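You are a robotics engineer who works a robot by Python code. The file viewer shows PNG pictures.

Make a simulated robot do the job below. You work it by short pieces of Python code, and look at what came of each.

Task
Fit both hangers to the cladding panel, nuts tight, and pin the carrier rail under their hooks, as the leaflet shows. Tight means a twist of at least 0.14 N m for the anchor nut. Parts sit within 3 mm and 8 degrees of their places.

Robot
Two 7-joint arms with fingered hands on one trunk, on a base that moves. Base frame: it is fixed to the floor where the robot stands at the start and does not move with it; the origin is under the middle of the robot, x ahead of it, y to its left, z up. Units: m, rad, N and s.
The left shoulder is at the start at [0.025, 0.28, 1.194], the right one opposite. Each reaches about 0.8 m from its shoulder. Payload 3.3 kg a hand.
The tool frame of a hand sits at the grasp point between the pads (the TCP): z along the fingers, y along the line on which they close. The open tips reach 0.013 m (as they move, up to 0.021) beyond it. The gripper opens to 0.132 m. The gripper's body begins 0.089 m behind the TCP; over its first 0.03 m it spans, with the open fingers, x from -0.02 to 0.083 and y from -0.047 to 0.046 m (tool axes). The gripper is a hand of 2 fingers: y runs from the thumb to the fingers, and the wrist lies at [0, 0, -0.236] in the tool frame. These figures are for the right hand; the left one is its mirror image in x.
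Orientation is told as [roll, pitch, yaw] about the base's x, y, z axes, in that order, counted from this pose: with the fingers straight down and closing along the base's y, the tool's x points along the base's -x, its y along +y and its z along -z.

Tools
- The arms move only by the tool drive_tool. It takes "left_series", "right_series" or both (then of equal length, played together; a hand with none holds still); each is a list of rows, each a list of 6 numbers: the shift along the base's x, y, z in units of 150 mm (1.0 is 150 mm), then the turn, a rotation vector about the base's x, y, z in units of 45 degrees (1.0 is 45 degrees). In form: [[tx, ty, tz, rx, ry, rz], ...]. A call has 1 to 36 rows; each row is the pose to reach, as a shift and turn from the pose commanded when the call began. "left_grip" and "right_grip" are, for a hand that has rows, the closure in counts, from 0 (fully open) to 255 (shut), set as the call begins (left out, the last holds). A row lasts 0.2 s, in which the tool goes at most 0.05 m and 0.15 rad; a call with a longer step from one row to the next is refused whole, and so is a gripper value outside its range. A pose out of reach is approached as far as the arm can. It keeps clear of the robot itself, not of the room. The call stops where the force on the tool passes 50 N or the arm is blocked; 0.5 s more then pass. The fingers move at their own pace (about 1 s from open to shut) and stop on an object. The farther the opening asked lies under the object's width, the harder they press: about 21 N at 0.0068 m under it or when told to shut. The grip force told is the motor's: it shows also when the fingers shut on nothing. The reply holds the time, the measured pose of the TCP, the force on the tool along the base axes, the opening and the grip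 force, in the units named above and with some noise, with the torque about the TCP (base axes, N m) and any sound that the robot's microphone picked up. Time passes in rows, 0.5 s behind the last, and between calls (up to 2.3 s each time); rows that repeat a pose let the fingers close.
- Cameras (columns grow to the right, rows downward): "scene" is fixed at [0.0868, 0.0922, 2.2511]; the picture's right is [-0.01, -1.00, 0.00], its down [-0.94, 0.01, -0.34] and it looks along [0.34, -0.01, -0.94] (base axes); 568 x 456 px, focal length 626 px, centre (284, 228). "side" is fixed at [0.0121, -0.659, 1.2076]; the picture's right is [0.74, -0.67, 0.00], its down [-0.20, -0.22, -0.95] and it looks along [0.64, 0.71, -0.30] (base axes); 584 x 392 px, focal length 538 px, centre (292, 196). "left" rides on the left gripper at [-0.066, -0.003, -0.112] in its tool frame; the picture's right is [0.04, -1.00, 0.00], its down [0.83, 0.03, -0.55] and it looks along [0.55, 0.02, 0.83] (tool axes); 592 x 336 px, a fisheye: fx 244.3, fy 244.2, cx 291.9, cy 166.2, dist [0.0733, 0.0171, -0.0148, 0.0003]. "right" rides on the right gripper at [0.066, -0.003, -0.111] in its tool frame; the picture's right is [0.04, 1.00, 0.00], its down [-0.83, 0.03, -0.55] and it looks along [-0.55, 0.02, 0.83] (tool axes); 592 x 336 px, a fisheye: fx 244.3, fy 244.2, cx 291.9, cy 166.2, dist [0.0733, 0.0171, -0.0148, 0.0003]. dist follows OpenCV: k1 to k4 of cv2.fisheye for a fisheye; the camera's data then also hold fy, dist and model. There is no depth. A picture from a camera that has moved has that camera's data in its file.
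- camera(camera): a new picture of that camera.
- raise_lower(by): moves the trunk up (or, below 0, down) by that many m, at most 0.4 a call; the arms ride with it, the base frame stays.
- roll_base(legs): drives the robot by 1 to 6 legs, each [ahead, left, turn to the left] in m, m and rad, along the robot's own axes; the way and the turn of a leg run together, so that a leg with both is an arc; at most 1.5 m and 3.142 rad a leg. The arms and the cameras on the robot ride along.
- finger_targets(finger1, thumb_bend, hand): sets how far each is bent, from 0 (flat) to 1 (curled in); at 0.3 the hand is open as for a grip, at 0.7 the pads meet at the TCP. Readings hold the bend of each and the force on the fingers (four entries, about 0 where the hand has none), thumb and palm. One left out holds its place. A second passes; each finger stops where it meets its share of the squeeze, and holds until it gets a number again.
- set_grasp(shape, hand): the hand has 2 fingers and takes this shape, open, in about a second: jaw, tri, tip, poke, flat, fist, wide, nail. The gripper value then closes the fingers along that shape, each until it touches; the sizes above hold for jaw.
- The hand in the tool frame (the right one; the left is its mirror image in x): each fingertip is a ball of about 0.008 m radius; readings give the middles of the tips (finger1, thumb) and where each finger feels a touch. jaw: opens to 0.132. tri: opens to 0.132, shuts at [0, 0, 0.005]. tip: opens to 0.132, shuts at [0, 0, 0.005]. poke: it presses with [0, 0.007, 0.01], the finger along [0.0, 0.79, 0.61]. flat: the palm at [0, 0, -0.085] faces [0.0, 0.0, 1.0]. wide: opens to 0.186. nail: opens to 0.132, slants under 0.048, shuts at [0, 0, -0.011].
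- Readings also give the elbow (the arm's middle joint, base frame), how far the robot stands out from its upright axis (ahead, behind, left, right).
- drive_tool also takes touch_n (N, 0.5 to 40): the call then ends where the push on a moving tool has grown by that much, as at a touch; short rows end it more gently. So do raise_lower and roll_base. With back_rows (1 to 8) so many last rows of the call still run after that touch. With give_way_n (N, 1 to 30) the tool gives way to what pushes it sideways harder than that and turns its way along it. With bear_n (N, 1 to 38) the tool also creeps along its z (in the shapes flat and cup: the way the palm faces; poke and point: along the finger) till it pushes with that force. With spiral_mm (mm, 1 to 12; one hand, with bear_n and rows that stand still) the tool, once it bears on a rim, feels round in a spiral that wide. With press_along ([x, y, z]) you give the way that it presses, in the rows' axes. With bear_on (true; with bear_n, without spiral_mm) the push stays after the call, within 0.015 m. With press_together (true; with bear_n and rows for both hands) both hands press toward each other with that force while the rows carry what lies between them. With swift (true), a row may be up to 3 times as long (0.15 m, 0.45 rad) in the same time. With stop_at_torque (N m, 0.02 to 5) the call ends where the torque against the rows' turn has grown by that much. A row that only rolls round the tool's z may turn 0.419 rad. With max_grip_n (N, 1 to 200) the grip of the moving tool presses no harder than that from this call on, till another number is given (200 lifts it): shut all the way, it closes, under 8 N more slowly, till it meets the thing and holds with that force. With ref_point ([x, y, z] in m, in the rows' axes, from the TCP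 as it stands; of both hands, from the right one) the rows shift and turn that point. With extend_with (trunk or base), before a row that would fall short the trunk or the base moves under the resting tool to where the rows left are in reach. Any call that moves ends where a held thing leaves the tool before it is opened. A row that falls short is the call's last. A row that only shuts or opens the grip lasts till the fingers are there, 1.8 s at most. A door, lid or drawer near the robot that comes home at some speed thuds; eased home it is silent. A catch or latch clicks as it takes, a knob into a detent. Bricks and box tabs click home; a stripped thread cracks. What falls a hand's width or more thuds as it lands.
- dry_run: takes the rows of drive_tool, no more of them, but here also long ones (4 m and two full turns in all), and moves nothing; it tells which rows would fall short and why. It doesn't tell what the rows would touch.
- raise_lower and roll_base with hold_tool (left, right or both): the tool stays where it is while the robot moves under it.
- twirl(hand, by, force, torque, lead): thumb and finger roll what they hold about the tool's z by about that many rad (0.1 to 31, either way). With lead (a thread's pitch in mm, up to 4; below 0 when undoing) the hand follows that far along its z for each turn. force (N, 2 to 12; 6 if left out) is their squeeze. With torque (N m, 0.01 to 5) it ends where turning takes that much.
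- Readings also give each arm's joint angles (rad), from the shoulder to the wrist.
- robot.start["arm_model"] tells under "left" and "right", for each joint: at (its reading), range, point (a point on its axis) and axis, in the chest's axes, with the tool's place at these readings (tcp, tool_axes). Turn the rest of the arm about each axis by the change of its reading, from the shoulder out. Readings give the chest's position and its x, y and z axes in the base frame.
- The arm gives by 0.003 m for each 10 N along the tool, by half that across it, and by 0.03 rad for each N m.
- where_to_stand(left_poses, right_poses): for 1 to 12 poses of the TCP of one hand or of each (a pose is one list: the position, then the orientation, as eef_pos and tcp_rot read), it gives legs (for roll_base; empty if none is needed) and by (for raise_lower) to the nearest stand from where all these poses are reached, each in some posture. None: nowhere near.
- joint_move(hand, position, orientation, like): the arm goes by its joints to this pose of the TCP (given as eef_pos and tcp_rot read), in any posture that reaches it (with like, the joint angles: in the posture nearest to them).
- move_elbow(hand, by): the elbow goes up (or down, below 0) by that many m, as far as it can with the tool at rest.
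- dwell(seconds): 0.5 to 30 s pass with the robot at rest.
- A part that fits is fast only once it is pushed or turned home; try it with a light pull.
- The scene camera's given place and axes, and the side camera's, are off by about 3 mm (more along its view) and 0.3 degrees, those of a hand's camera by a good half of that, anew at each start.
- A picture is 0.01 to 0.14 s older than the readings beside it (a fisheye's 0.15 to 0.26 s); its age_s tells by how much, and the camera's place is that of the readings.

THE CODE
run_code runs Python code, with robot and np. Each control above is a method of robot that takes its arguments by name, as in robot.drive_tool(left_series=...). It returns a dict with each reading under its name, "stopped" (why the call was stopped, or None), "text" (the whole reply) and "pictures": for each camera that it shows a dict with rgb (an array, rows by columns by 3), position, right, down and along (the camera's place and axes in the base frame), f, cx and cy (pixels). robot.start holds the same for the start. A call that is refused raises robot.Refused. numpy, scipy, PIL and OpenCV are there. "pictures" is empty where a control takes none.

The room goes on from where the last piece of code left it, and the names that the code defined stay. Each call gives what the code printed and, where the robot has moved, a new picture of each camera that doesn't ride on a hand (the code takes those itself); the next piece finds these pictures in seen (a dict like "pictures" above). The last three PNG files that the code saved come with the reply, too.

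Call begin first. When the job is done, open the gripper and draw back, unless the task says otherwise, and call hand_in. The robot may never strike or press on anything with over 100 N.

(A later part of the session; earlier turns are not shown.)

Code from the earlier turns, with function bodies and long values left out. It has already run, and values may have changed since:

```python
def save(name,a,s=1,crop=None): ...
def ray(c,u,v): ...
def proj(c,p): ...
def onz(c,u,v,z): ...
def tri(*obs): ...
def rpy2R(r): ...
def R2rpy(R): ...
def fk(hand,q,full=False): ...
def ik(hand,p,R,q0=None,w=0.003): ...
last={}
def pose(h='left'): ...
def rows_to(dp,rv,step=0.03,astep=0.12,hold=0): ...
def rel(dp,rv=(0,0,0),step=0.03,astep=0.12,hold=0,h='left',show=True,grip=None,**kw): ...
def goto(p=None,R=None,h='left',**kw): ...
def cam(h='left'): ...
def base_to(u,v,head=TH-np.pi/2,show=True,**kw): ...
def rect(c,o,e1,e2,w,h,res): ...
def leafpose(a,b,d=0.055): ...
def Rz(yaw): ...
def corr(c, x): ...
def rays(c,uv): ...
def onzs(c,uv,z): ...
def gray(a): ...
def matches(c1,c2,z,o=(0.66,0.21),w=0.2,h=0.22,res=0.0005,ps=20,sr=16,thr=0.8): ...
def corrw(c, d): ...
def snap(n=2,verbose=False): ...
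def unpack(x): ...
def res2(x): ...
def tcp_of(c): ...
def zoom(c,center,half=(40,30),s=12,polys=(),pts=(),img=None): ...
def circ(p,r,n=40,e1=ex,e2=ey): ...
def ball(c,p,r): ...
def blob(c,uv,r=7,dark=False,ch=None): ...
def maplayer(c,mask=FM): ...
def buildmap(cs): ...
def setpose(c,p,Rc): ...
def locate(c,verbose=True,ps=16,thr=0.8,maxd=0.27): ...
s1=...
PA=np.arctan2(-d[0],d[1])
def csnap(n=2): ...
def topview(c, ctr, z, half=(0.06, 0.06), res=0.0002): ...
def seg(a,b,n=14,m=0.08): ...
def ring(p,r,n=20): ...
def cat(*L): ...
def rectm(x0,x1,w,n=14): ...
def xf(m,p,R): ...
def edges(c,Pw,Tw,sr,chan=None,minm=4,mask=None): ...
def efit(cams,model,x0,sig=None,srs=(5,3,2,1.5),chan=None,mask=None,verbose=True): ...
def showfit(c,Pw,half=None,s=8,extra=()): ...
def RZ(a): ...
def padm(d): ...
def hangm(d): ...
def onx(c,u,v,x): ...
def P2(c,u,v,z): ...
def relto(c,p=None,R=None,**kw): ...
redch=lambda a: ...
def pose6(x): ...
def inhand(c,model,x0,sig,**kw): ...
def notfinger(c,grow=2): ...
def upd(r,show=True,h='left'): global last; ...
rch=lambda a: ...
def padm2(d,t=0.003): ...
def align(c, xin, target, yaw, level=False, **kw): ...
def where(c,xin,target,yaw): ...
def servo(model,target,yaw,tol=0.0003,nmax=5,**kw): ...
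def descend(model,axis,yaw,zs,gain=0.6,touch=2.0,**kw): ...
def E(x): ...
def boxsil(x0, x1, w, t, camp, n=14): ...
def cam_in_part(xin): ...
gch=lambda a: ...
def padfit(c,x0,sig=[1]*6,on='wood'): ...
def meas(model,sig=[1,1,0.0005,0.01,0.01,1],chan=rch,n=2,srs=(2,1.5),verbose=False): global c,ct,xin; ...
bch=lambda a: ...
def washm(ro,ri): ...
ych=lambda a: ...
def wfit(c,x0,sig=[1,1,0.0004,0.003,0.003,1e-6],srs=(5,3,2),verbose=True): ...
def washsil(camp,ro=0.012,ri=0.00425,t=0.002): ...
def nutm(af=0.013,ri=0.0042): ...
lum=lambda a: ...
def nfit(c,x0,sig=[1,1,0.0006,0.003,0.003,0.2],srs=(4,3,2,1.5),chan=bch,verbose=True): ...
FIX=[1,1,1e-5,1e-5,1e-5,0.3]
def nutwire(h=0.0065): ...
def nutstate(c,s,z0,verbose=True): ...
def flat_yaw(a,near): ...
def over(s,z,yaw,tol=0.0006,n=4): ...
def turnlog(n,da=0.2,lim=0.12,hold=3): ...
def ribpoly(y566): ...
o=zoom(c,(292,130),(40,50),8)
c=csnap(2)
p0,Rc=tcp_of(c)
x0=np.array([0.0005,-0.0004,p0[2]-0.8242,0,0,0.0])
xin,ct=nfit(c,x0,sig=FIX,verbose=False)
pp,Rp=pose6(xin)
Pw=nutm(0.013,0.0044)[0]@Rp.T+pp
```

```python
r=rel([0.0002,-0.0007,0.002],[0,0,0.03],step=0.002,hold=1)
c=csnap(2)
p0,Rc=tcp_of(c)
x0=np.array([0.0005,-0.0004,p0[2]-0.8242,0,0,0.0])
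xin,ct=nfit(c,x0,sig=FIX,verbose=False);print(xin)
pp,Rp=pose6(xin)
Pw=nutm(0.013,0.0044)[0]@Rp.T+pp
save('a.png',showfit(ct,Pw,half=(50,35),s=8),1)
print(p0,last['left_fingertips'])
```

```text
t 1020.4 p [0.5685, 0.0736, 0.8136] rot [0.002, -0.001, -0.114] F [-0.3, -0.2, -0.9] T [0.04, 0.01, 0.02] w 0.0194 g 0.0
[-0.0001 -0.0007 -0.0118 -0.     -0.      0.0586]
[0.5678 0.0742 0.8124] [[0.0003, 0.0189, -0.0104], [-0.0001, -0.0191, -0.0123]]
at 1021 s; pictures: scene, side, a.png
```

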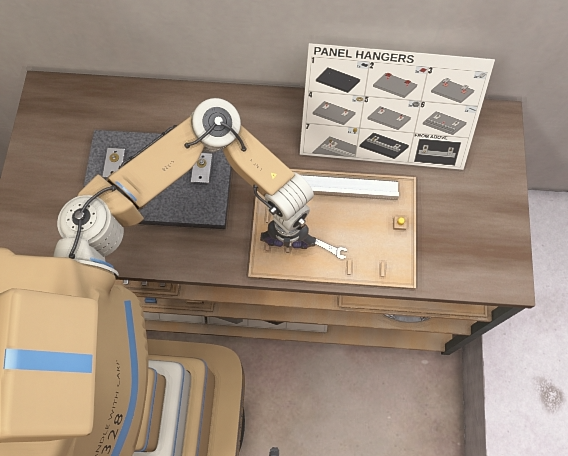

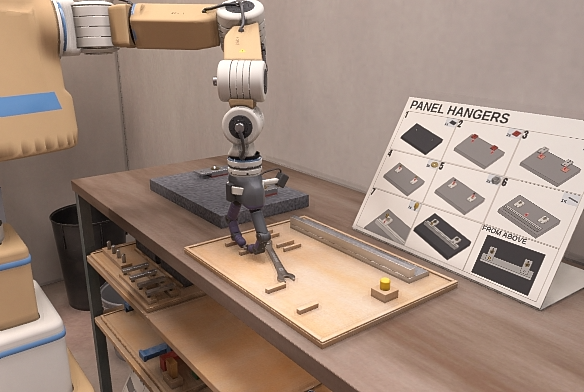

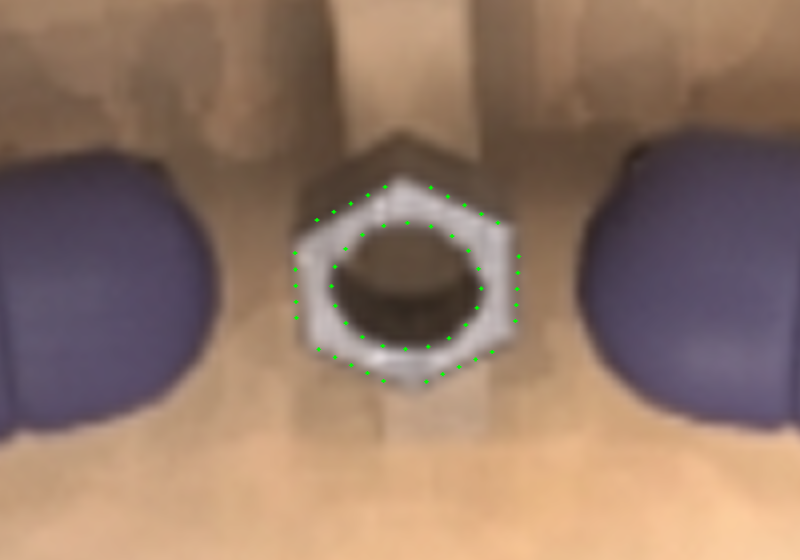

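```python
r=rel([-0.0004,0,-0.001],hold=2)
c=csnap(1);print(tcp_of(c)[0])
r=rel([0,0,0],hold=6,grip=255,max_grip_n=5)
r=rel([0,0,0.01],step=0.002,hold=1)
c=csnap(2)
p0,Rc=tcp_of(c)
x0=np.array([0.0003,-0.0008,-0.0125,0,0,0.0])
xin,ct=nfit(c,x0,verbose=False);print(xin)
pp,Rp=pose6(xin)
Pw=nutm(0.013,0.0044)[0]@Rp.T+pp
save('a.png',showfit(ct,Pw,half=(50,35),s=8),1)
print(p0,last['left_fingertips'])
```

```text
t 1022.1 p [0.5677, 0.0735, 0.8116] rot [0.002, -0.001, -0.114] F [-0.9, -0.1, 0.1] T [-0.02, 0.03, -0.02] w 0.0194 g 0.1
[0.5684 0.0738 0.8117]
t 1025.1 p [0.5678, 0.0735, 0.8116] rot [0.002, -0.001, -0.114] F [-0.8, 0.2, 0.1] T [-0.02, -0.04, -0.01] w 0.0104 g 4.5
t 1026.4 p [0.568, 0.0747, 0.8204] rot [0.002, -0.001, -0.114] F [-0.3, 0.5, 0.1] T [-0.01, -0.01, 0.02] w 0.0104 g 4.5
[ 0.0011 -0.0005 -0.0112 -0.0002 -0.0003  0.0014]
[0.569  0.0734 0.8211] [[-0.0005, 0.0129, -0.0111], [0.0003, -0.0138, -0.0124]]
at 1027 s; pictures: scene, side, a.png
```

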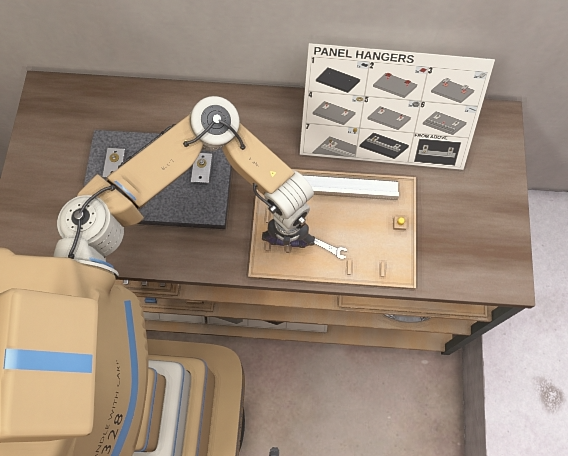

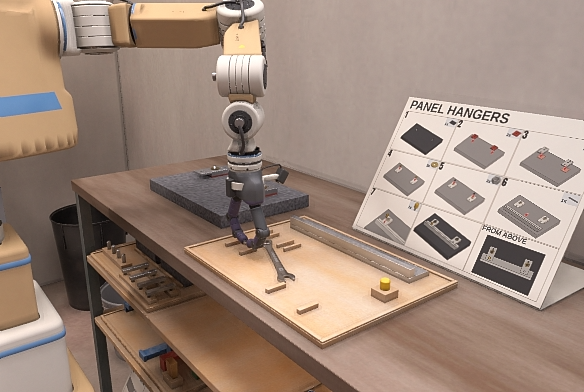

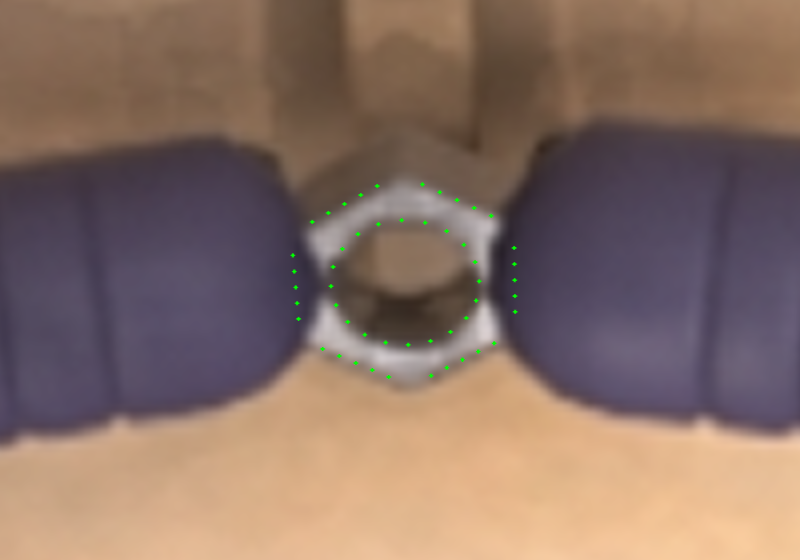

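```python
r=upd(robot.dwell(seconds=3))
r=goto([0.58,0.08,0.872],None,step=0.005,hold=1)
c=csnap(2)
xin,ct=nfit(c,np.array([0.0003,-0.0008,-0.0122,0,0,0.0]),sig=FIX,verbose=False);print(xin)
pp,Rp=pose6(xin)
Pw=nutm(0.013,0.0044)[0]@Rp.T+pp
save('a.png',showfit(ct,Pw,half=(50,35),s=8),1)
print(last['left_joint angles'],last['robot x, y, heading'])
print(robot.dry_run(left_series=rows_to([0.05,0,0],[0,0,3.1],0.05,0.14,0))['text'])
```

```text
t 1030.4 p [0.568, 0.0744, 0.8203] rot [0.002, -0.001, -0.114] F [0.5, 0.6, 0.0] T [-0.02, 0.01, -0.04] w 0.0104 g 5.0
t 1033.0 p [0.5808, 0.0784, 0.8715] rot [0.001, -0.001, -0.114] F [-0.4, -0.1, -0.1] T [-0.01, 0.02, 0.02] w 0.0104 g 4.8
[ 0.0006 -0.0004 -0.0122  0.     -0.      0.092 ]
[1.817, 1.012, -2.016, 1.761, -1.299, 0.065, -0.866] [0.198, 0.4848, -1.657]
every row is in reach
left fingertips at the last pose, as now bent (base frame): [[0.629, 0.066, 0.883], [0.633, 0.092, 0.886]]
at 1034 s; pictures: scene, side, a.png
```

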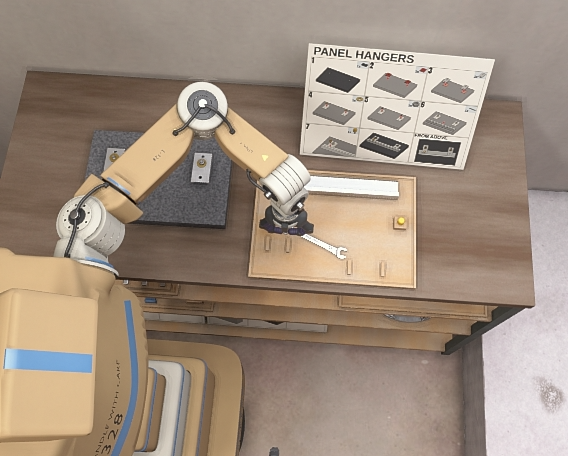

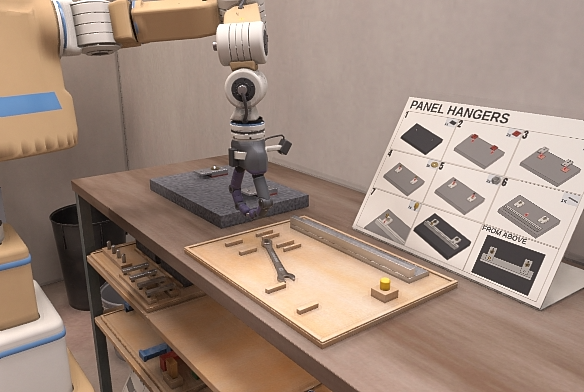

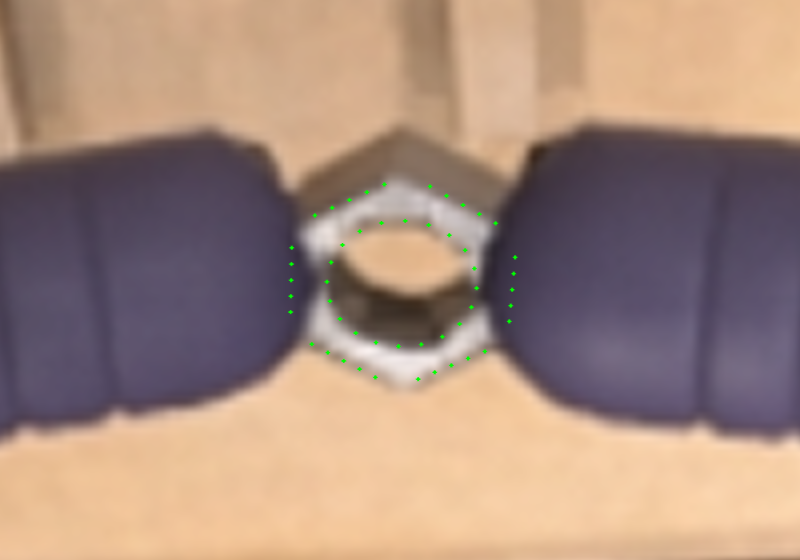

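```python
r=rel([0.03,0.01,0],[0,0,1.6],step=0.01,astep=0.08)
r=rel([0.04,0.0,0],[0,0,PA+np.pi-(-0.114+1.6)],step=0.01,astep=0.08,hold=1)
base_to(0.155,0.89)
print(pose()[0],last['left_width'])
```

```text
t 1038.4 p [0.6104, 0.0888, 0.874] rot [0.002, -0.005, 1.489] F [0.0, 0.9, -0.8] T [0.01, -0.02, -0.02] w 0.0093 g 5.5
t 1042.7 p [0.6492, 0.0887, 0.8737] rot [0.001, -0.003, 3.064] F [-0.2, -0.6, -0.4] T [-0.02, 0.02, 0.02] w 0.0092 g 5.0
t 1045.7 p [0.6909, 0.4811, 0.8728] rot [0.0, -0.004, 3.077] F [-0.5, 0.4, 0.1] T [0.01, -0.04, -0.03] w 0.0092 g 5.6
base u,v,head 0.15475997169185074 0.8855813972537689 -1.641
[0.6909 0.4811 0.8728] 0.0092
at 1046 s; pictures: scene, side
```

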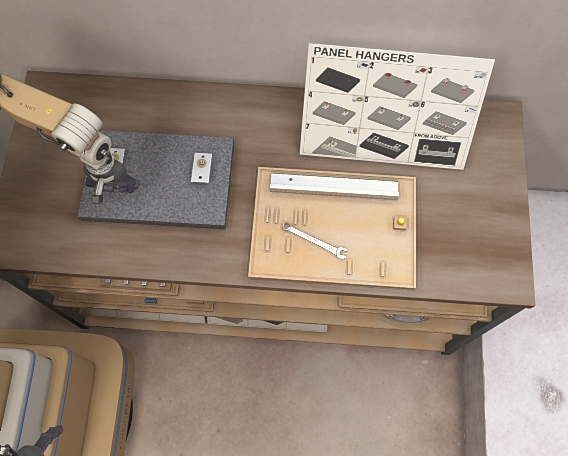

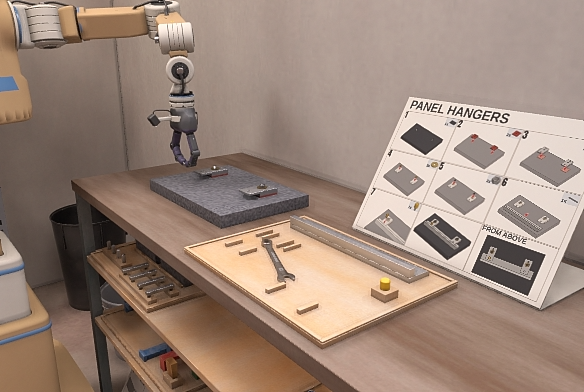

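```python
r=goto([s1[0]-0.004,s1[1]-0.045,0.868],Rz(PA+np.pi),step=0.008,hold=1)
meas(None)
x1,ct=nfit(c,np.array([0.0006,-0.0004,-0.0112,0,0,0.0]),verbose=False);print(x1)
xin,ct=nfit(c,np.array([0.0006,-0.0004,-0.0122,0,0,0.0]),sig=FIX,verbose=False);print(xin)
pp,Rp=pose6(xin)
Pw=nutm(0.013,0.0044)[0]@Rp.T+pp
save('a.png',showfit(ct,Pw,half=(50,35),s=8),1)
print(last['left_fingertips'],last['left_touch'],last['left_width'])
```

```text
t 1048.7 p [0.7929, 0.4587, 0.87] rot [-0.004, 0.0, 3.067] F [0.1, 0.4, -0.2] T [-0.01, 0.01, 0.01] w 0.0091 g 4.9
[ 0.0009 -0.0004 -0.011   0.     -0.0002  0.0112]
[ 0.0002 -0.0004 -0.0122  0.     -0.     -0.003 ]
[[0.0009, 0.0118, -0.0103], [-0.0007, -0.0139, -0.0119]] [[0.0004, 0.006, -0.0111], [-0.0004, -0.0075, -0.0114]] 0.0091
at 1050 s; pictures: scene, side, a.png
```

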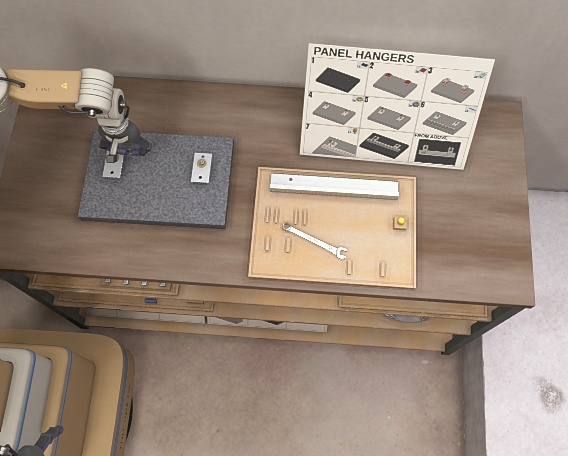

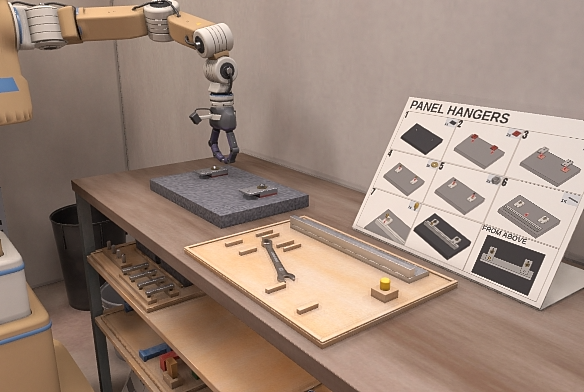

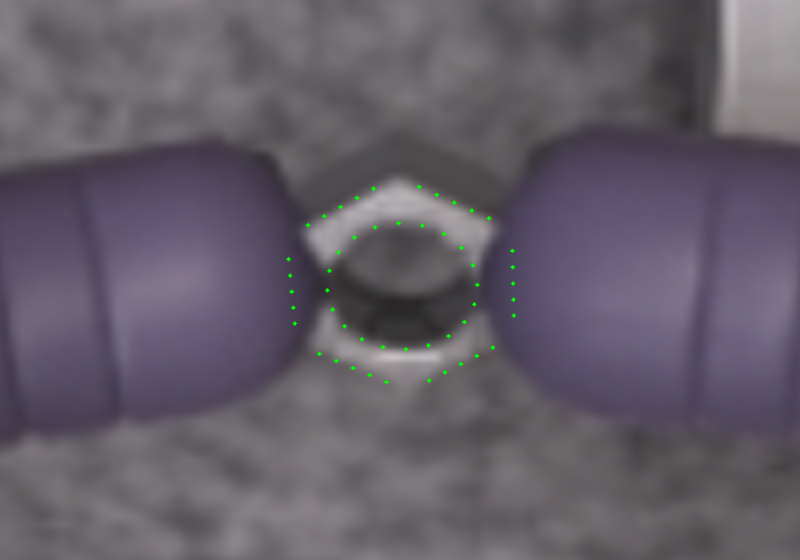

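```python
xin=np.array([0.0003,-0.0004,-0.0121,0,0,0.0])
yawN=PA+2*np.pi
servo(None,s1+[0,0,0.014],PA,tol=0.001,nmax=2)
servo(None,s1+[0,0,0.0085],PA,tol=0.0003,nmax=5)
pp,Rp=pose6(xin)
Pw=nutm(0.013,0.0044)[0]@Rp.T+pp
save('a.png',showfit(ct,Pw,half=(60,45),s=8),1)
```

```text
part now [0.7928 0.4584 0.881 ] err mm [ -0.4988 -45.822   11.7713] rpy [-0.0001 -0.0016  0.0049]
part now [0.7927 0.5057 0.8682] err mm [-0.6313  1.4539 -0.9497] rpy [ 0.0011 -0.0011 -0.0028]
part now [0.7937 0.5034 0.8693] err mm [ 0.3924 -0.8389  0.1295] rpy [ 0.0011 -0.0012 -0.0027]
part now [0.7937 0.5034 0.8693] err mm [ 0.3924 -0.8389  5.6295] rpy [ 0.0011 -0.0012 -0.0027]
part now [0.7927 0.5049 0.8646] err mm [-0.6781  0.6803  0.9355] rpy [ 0.0011 -0.0012 -0.0027]
part now [0.7927 0.5035 0.8631] err mm [-0.6108 -0.7298 -0.5887] rpy [ 0.0011 -0.0011 -0.0027]
part now [0.7938 0.504  0.8632] err mm [ 0.434  -0.2679 -0.5139] rpy [ 0.0012 -0.0012 -0.0027]
part now [0.7938 0.5047 0.8632] err mm [ 0.4835  0.4693 -0.4691] rpy [ 0.0012 -0.0011 -0.0027]
part now [0.7928 0.5042 0.8644] err mm [-0.5614 -0.0801  0.675 ] rpy [ 0.0012 -0.0011 -0.0028]
at 1064 s; pictures: scene, side, a.png
```

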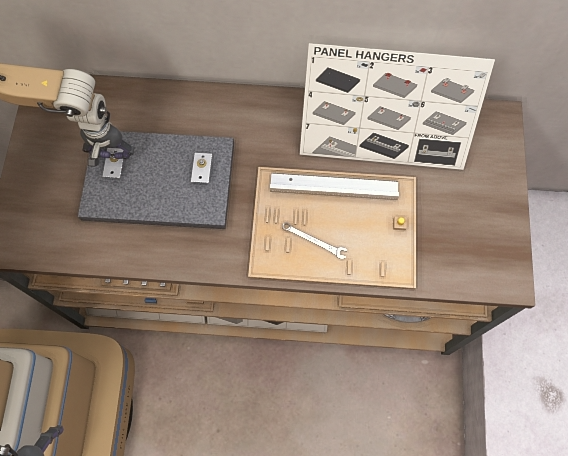

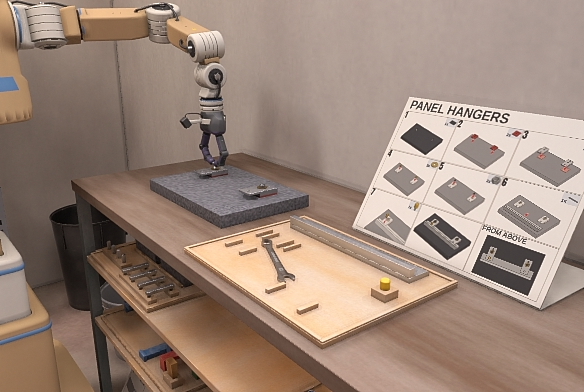

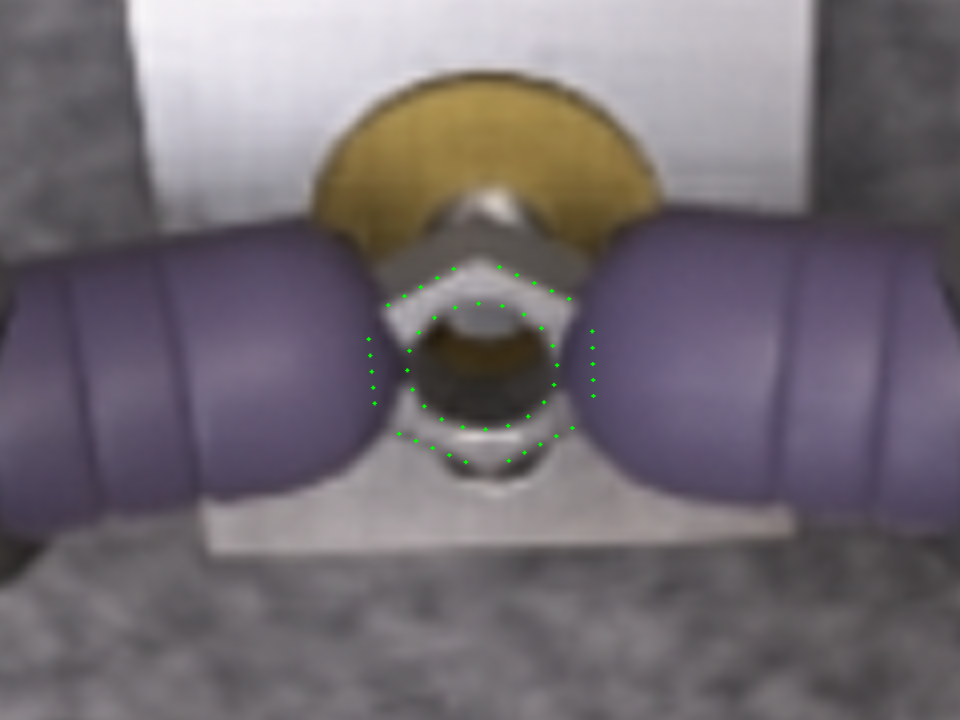

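```python
descend(None,s1,PA,[0.8625,0.8612,0.860,0.859,0.858],gain=0.5,touch=2.0)
print(c['loc'][0])
pp,Rp=pose6(xin)
Pw=nutm(0.013,0.0044)[0]@Rp.T+pp
save('a.png',showfit(ct,Pw,half=(60,45),s=8),1)
```

```text
part now [0.7928 0.5042 0.8644] err mm [-0.5614 -0.0801  1.8688] rpy [ 0.0012 -0.0011 -0.0028]
part now [0.7929 0.5046 0.8621] err mm [-0.3916  0.3319  0.8932] rpy [ 0.0012 -0.0011 -0.0028]
part now [0.793  0.5043 0.8611] err mm [-0.3421  0.0929  1.1405] rpy [ 0.0012 -0.0011 -0.0027]
t 1068.1 p [0.7916, 0.5043, 0.849] rot [-0.004, 0.001, 3.06] F [-0.5, -2.5, -0.7] T [0.06, -0.03, 0.02] w 0.0096 g 4.7
    ["stopped in row 1 (left hand): the force on the tool changed by as much as was asked; the commanded pose now lies on the row's line, as far along as the tool got"]
part now [0.7936 0.5047 0.8605] err mm [0.2885 0.4403 0.461 ] rpy [ 0.0018 -0.0013 -0.0027]
[0.0, -1.9, 0.0] 0.0095
[0.7933 0.5043 0.8484]
at 1069 s; pictures: scene, side, a.png
```

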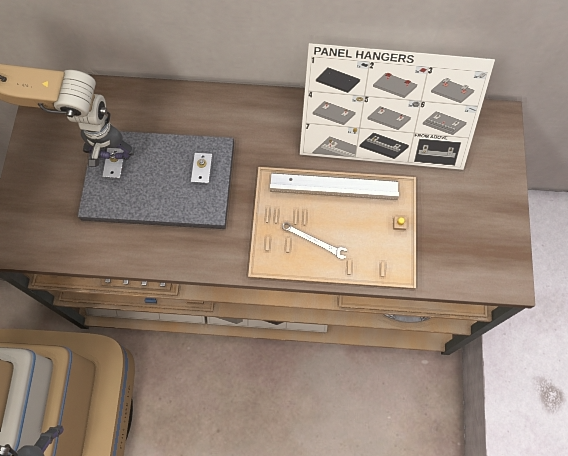

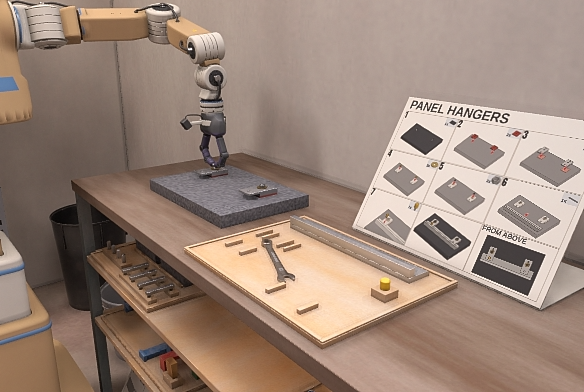

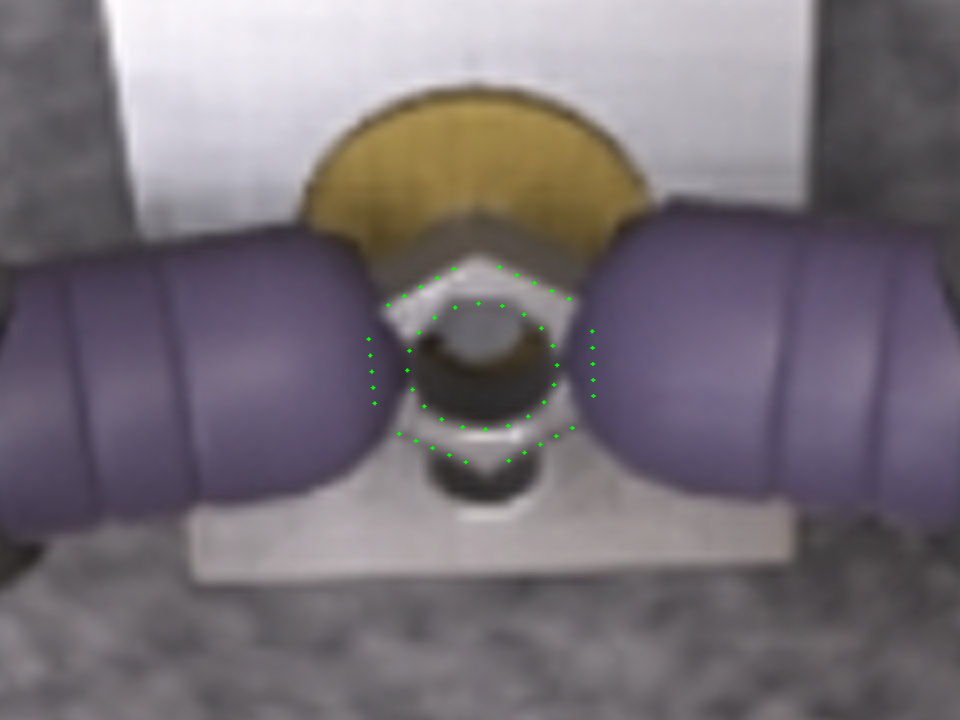

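```python
r=rel([-0.0001,-0.0005,0],hold=2);meas(None)
descend(None,s1,PA,[0.8595,0.8585],gain=0.4,touch=2.5)
print(c['loc'][0])
st,Pw=nutstate(c,s1,0.8595)
save('a.png',showfit(c,Pw,half=(60,45),s=8),1)
```

```text
t 1070.0 p [0.792, 0.5031, 0.8494] rot [-0.004, 0.001, 3.06] F [0.6, -0.4, -0.1] T [-0.01, -0.03, 0.01] w 0.0091 g 4.7
part now [0.7926 0.5034 0.8615] err mm [-0.6941 -0.803   2.0265] rpy [ 0.0012 -0.0011 -0.0027]
part now [0.7935 0.5042 0.8589] err mm [ 0.1704 -0.066   0.4065] rpy [ 0.0006 -0.0016 -0.0026]
part now [0.793  0.5041 0.8588] err mm [-0.367  -0.1291  0.2987] rpy [ 0.0006 -0.0011 -0.0027]
[-0.2, 0.9, -0.8] 0.0086
[0.7926 0.5038 0.8467]
nut top z 0.8583 angle deg 6.0 score 187
at 1074 s; pictures: scene, side, a.png
```

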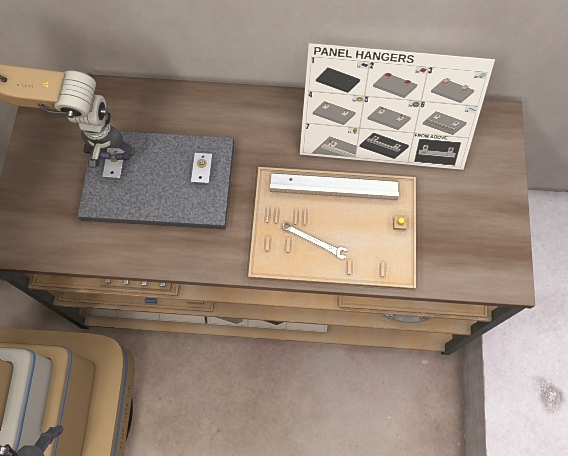

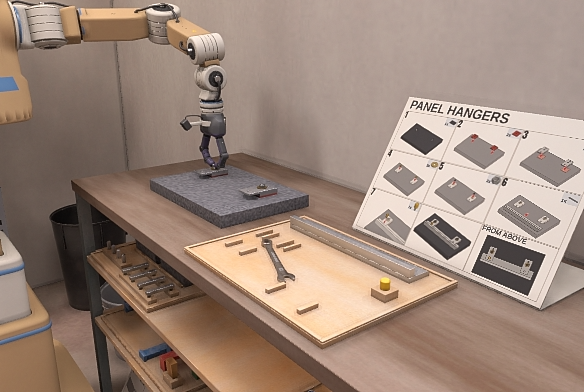

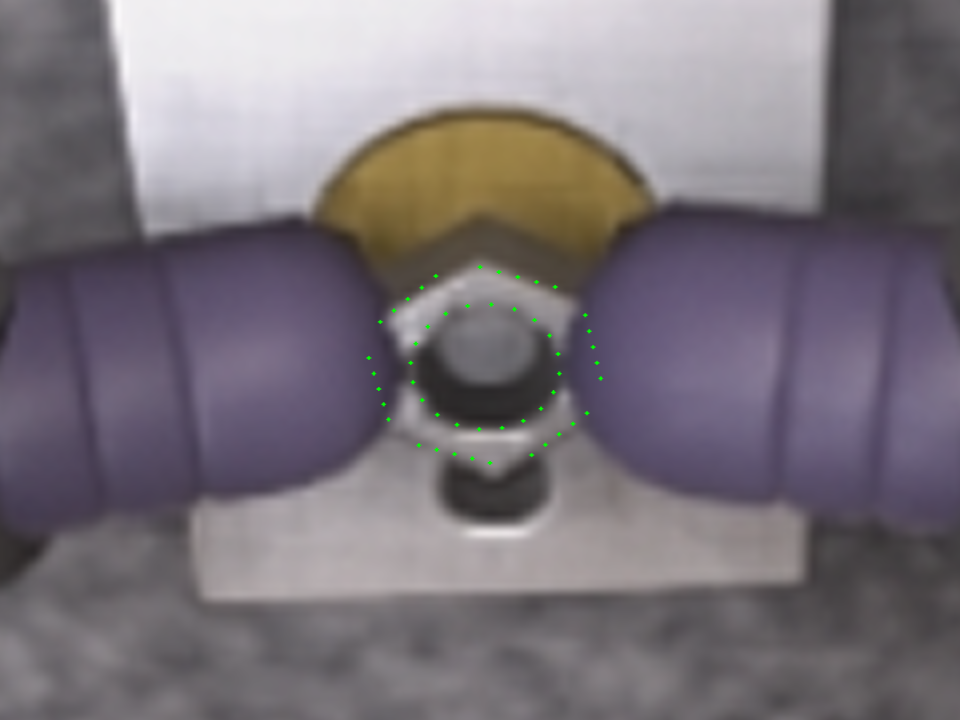

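```python
r=rel([0.0002,0,-0.0008],step=0.0004,touch_n=2.5,hold=2);meas(None)
print(c['loc'][0],last['left_wrist_force'],last['left_mean force'])
st,Pw=nutstate(c,s1,0.8585)
rp=s1-c['loc'][0];rp[2]=0
r=rel([0,0,-0.0002],[0,0,-1.57],astep=0.1,hold=2,ref_point=[float(v) for v in rp]);meas(None)
print(c['loc'][0],last['left_wrist_force'],last['left_mean force'])
st,Pw=nutstate(c,s1,0.8585)
save('a.png',showfit(c,Pw,half=(60,45),s=8),1)
```

```text
t 1075.5 p [0.7924, 0.5044, 0.847] rot [-0.003, 0.001, 3.06] F [-0.4, -0.3, 2.0] T [-0.03, 0.02, -0.02] w 0.0089 g 5.0
[0.7927 0.5042 0.8458] [1.5, -2.0, 1.6] [-0.11, -1.12, 1.46]
nut top z 0.8581 angle deg 27.0 score 181
t 1080.5 p [0.7932, 0.5048, 0.8456] rot [0.003, -0.001, 1.49] F [-0.7, -0.3, 2.6] T [-0.03, 0.02, 0.01] w 0.01 g 5.4
[0.7932 0.5051 0.8448] [-0.8, -0.6, 1.3] [-0.02, -0.12, 1.46]
nut top z 0.8575 angle deg 40.5 score 243
at 1082 s; pictures: scene, side, a.png
```

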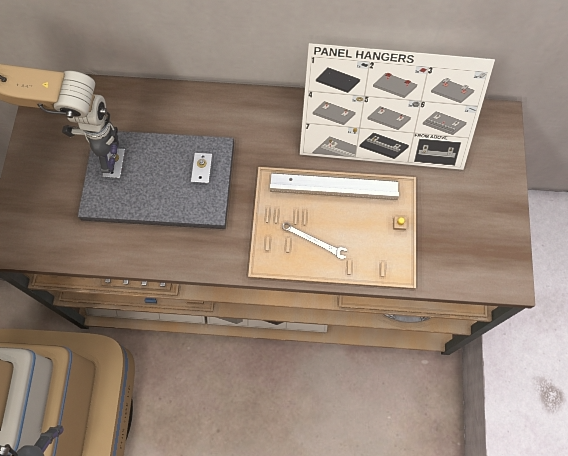

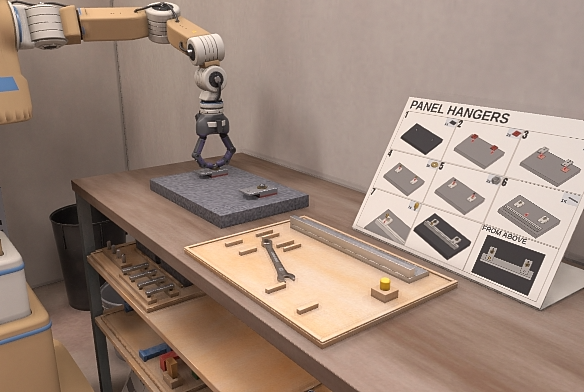

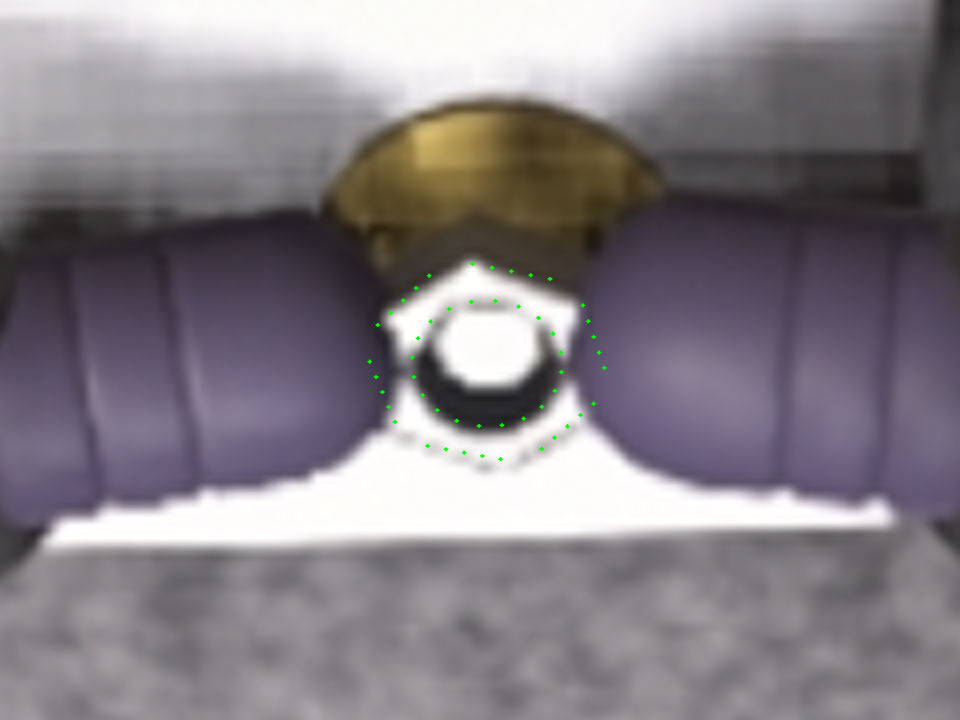

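```python
rp=s1-c['loc'][0];rp[2]=0
r=rel([0,0,0.0003],[0,0,-1.57],astep=0.1,hold=2,ref_point=[float(v) for v in rp]);meas(None)
print(c['loc'][0],last['left_wrist_force'],last['left_mean force'])
st,Pw=nutstate(c,s1,0.8578)
save('a.png',showfit(c,Pw,half=(60,45),s=8),1)
```

```text
t 1085.2 p [0.7944, 0.5044, 0.8445] rot [0.002, -0.001, -0.077] F [-0.8, 0.9, -0.3] T [0.03, 0.0, -0.01] w 0.0089 g 4.8
[0.7941 0.5042 0.8455] [-0.5, 2.4, -1.1] [-0.14, 1.41, -0.35]
nut top z 0.8574 angle deg 10.5 score 228
at 1086 s; pictures: scene, side, a.png
```

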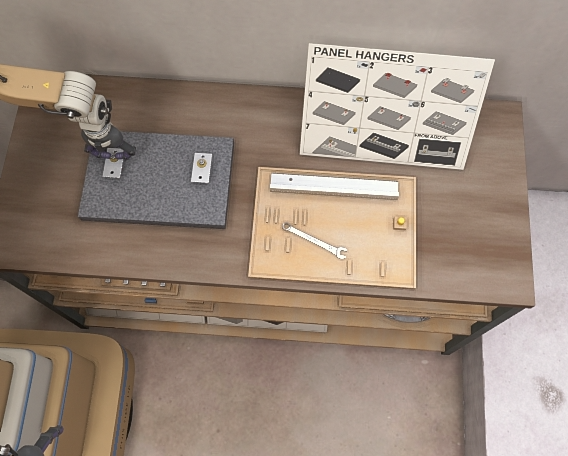

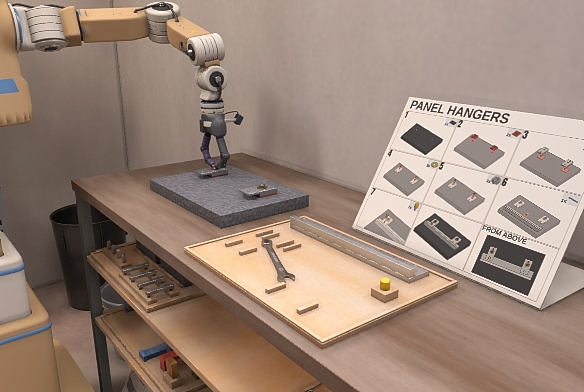

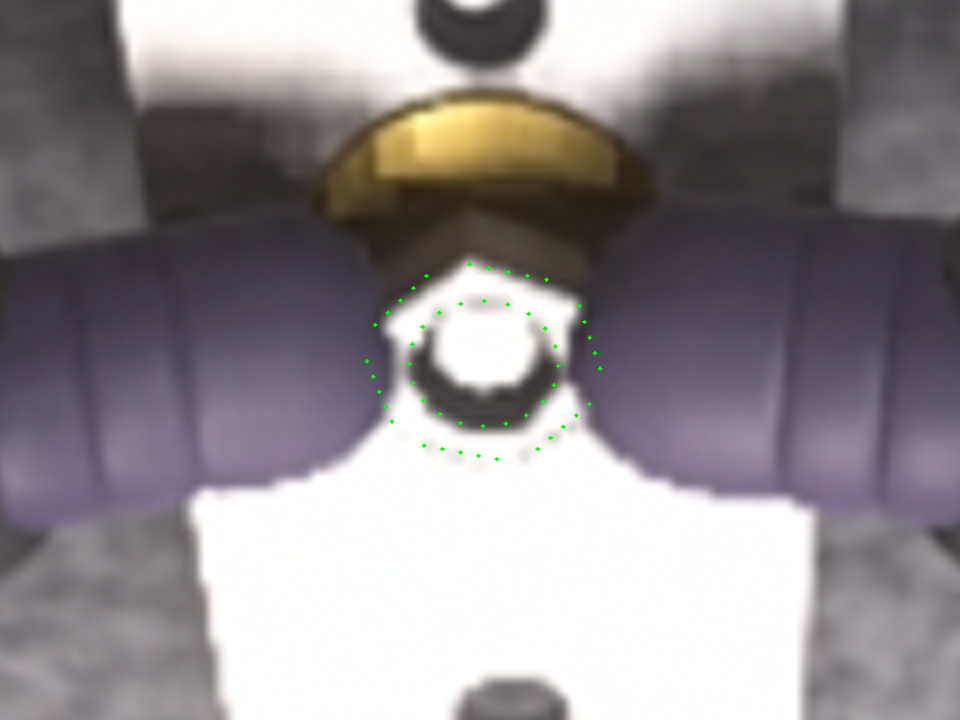

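```python
over(s1,0.8457,PA)
r=upd(robot.twirl(hand='left',by=4,force=6,torque=0.1))
meas(None);print(c['loc'][0],R2rpy(c['loc'][1]))
st,Pw=nutstate(c,s1,0.857)
save('a.png',showfit(c,Pw,half=(60,45),s=8),1)
```

```text
tcp [0.7935 0.5046 0.8453] [ 0.0034  0.0014 -0.0827] axis in tool [ 0.0001 -0.0003 -0.0099]
t 1106.4 p [0.7946, 0.5035, 0.8455] rot [-0.001, -0.003, -0.925] F [0.4, -0.1, 0.6] T [0.03, -0.02, -0.03] w 0.0151 g 0.1
    ['fingers rolled: 3.997', 'strokes: 2']
[0.7941 0.5048 0.8454] [ 0.0002 -0.0042 -0.9241]
nut top z 0.8566 angle deg 6.0 score 320
at 1107 s; pictures: scene, side, a.png
```

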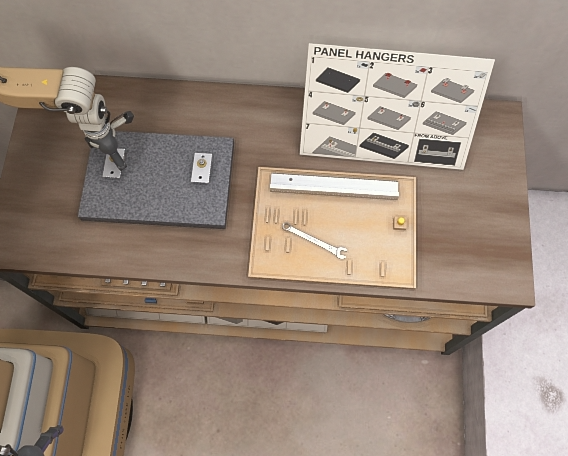

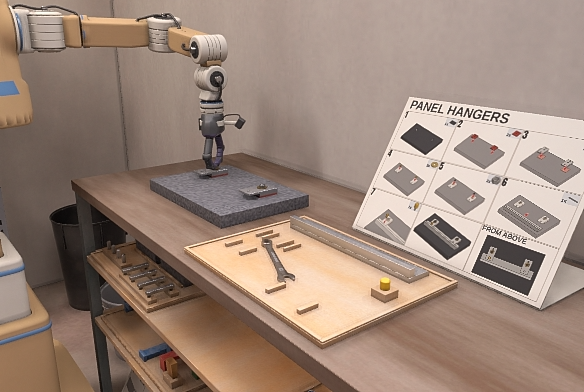

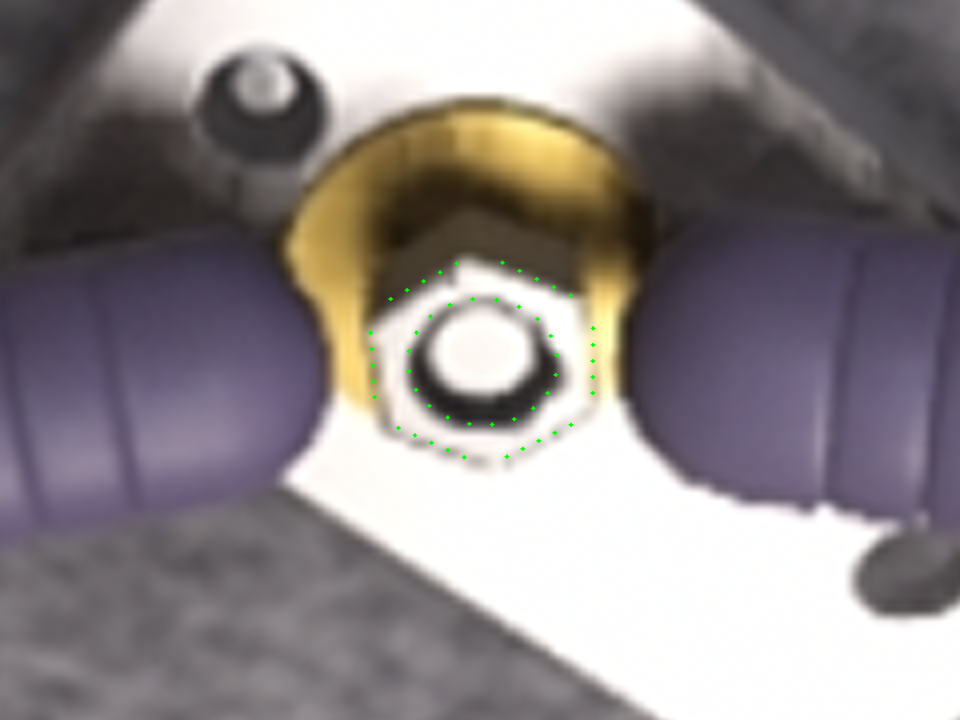

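```python
over(s1,0.8456,R2rpy(c['loc'][1])[2])
r=upd(robot.twirl(hand='left',by=8,force=6,torque=0.1))
meas(None);print(c['loc'][0],R2rpy(c['loc'][1]))
st,Pw=nutstate(c,s1,0.8553)
save('a.png',showfit(c,Pw,half=(60,45),s=8),1)
```

```text
tcp [0.7941 0.5048 0.8454] [ 0.0002 -0.0042 -0.9241] axis in tool [-0.     -0.0009 -0.0098]
t 1142.8 p [0.7938, 0.503, 0.8451] rot [0.0, 0.005, 0.497] F [-0.2, 0.5, -0.2] T [0.01, -0.02, -0.03] w 0.0168 g 0.2
    ['fingers rolled: 7.994', 'strokes: 4']
[0.793  0.5041 0.8449] [0.     0.0052 0.4981]
nut top z 0.8553 angle deg 37.5 score 334
at 1144 s; pictures: scene, side, a.png
```

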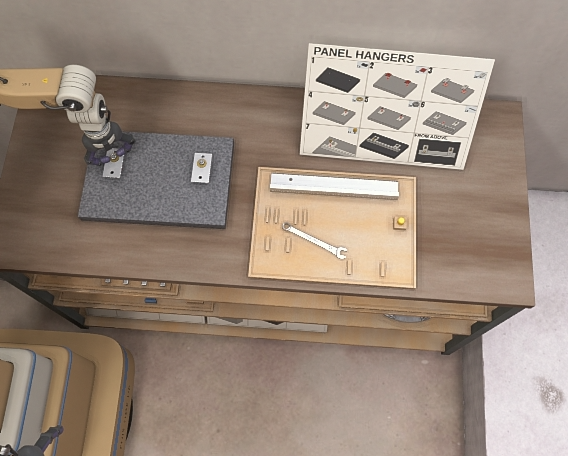

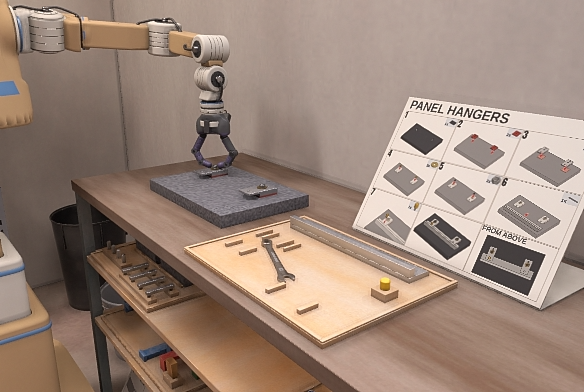

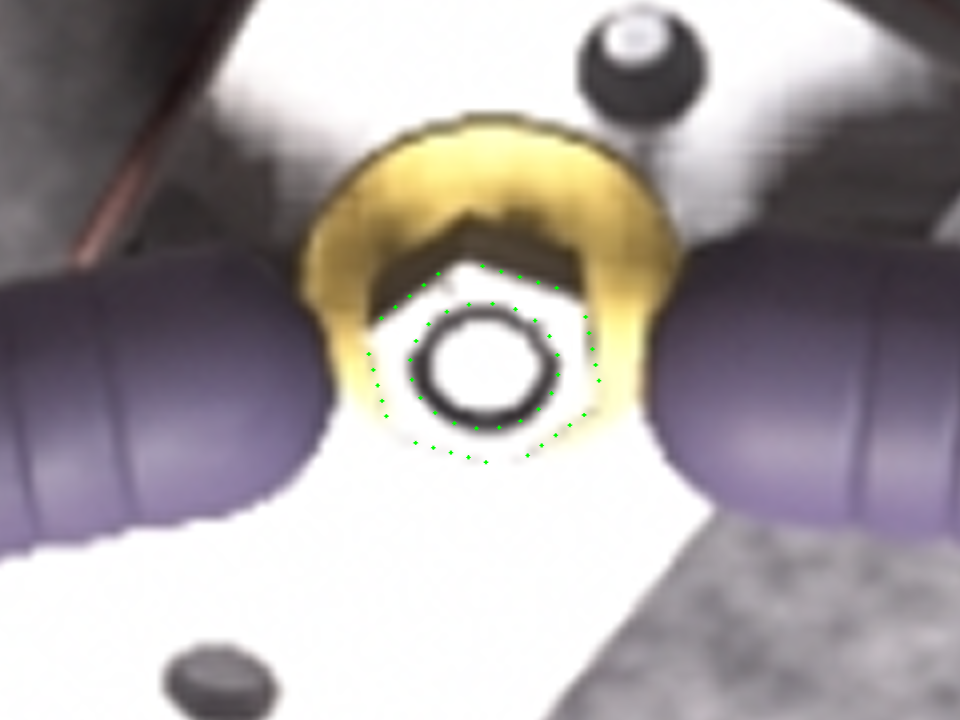

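```python
over(s1,0.8456,R2rpy(c['loc'][1])[2])
r=upd(robot.twirl(hand='left',by=8,force=6,torque=0.1))
meas(None);print(c['loc'][0],R2rpy(c['loc'][1]))
st,Pw=nutstate(c,s1,0.8543)
save('a.png',showfit(c,Pw,half=(60,45),s=8),1)
```

```text
tcp [0.7931 0.5049 0.8451] [-0.0029 -0.0021  0.498 ] axis in tool [ 0.0001 -0.0007 -0.0101]
t 1181.3 p [0.7942, 0.5035, 0.8454] rot [0.003, 0.001, 1.913] F [-0.6, 0.5, -0.7] T [0.01, -0.01, -0.03] w 0.0167 g 0.0
    ['fingers rolled: 7.994', 'strokes: 5']
[0.7935 0.504  0.8455] [0.0037 0.002  1.9158]
nut top z 0.8539 angle deg 4.5 score 349
at 1182 s; pictures: scene, side, a.png
```

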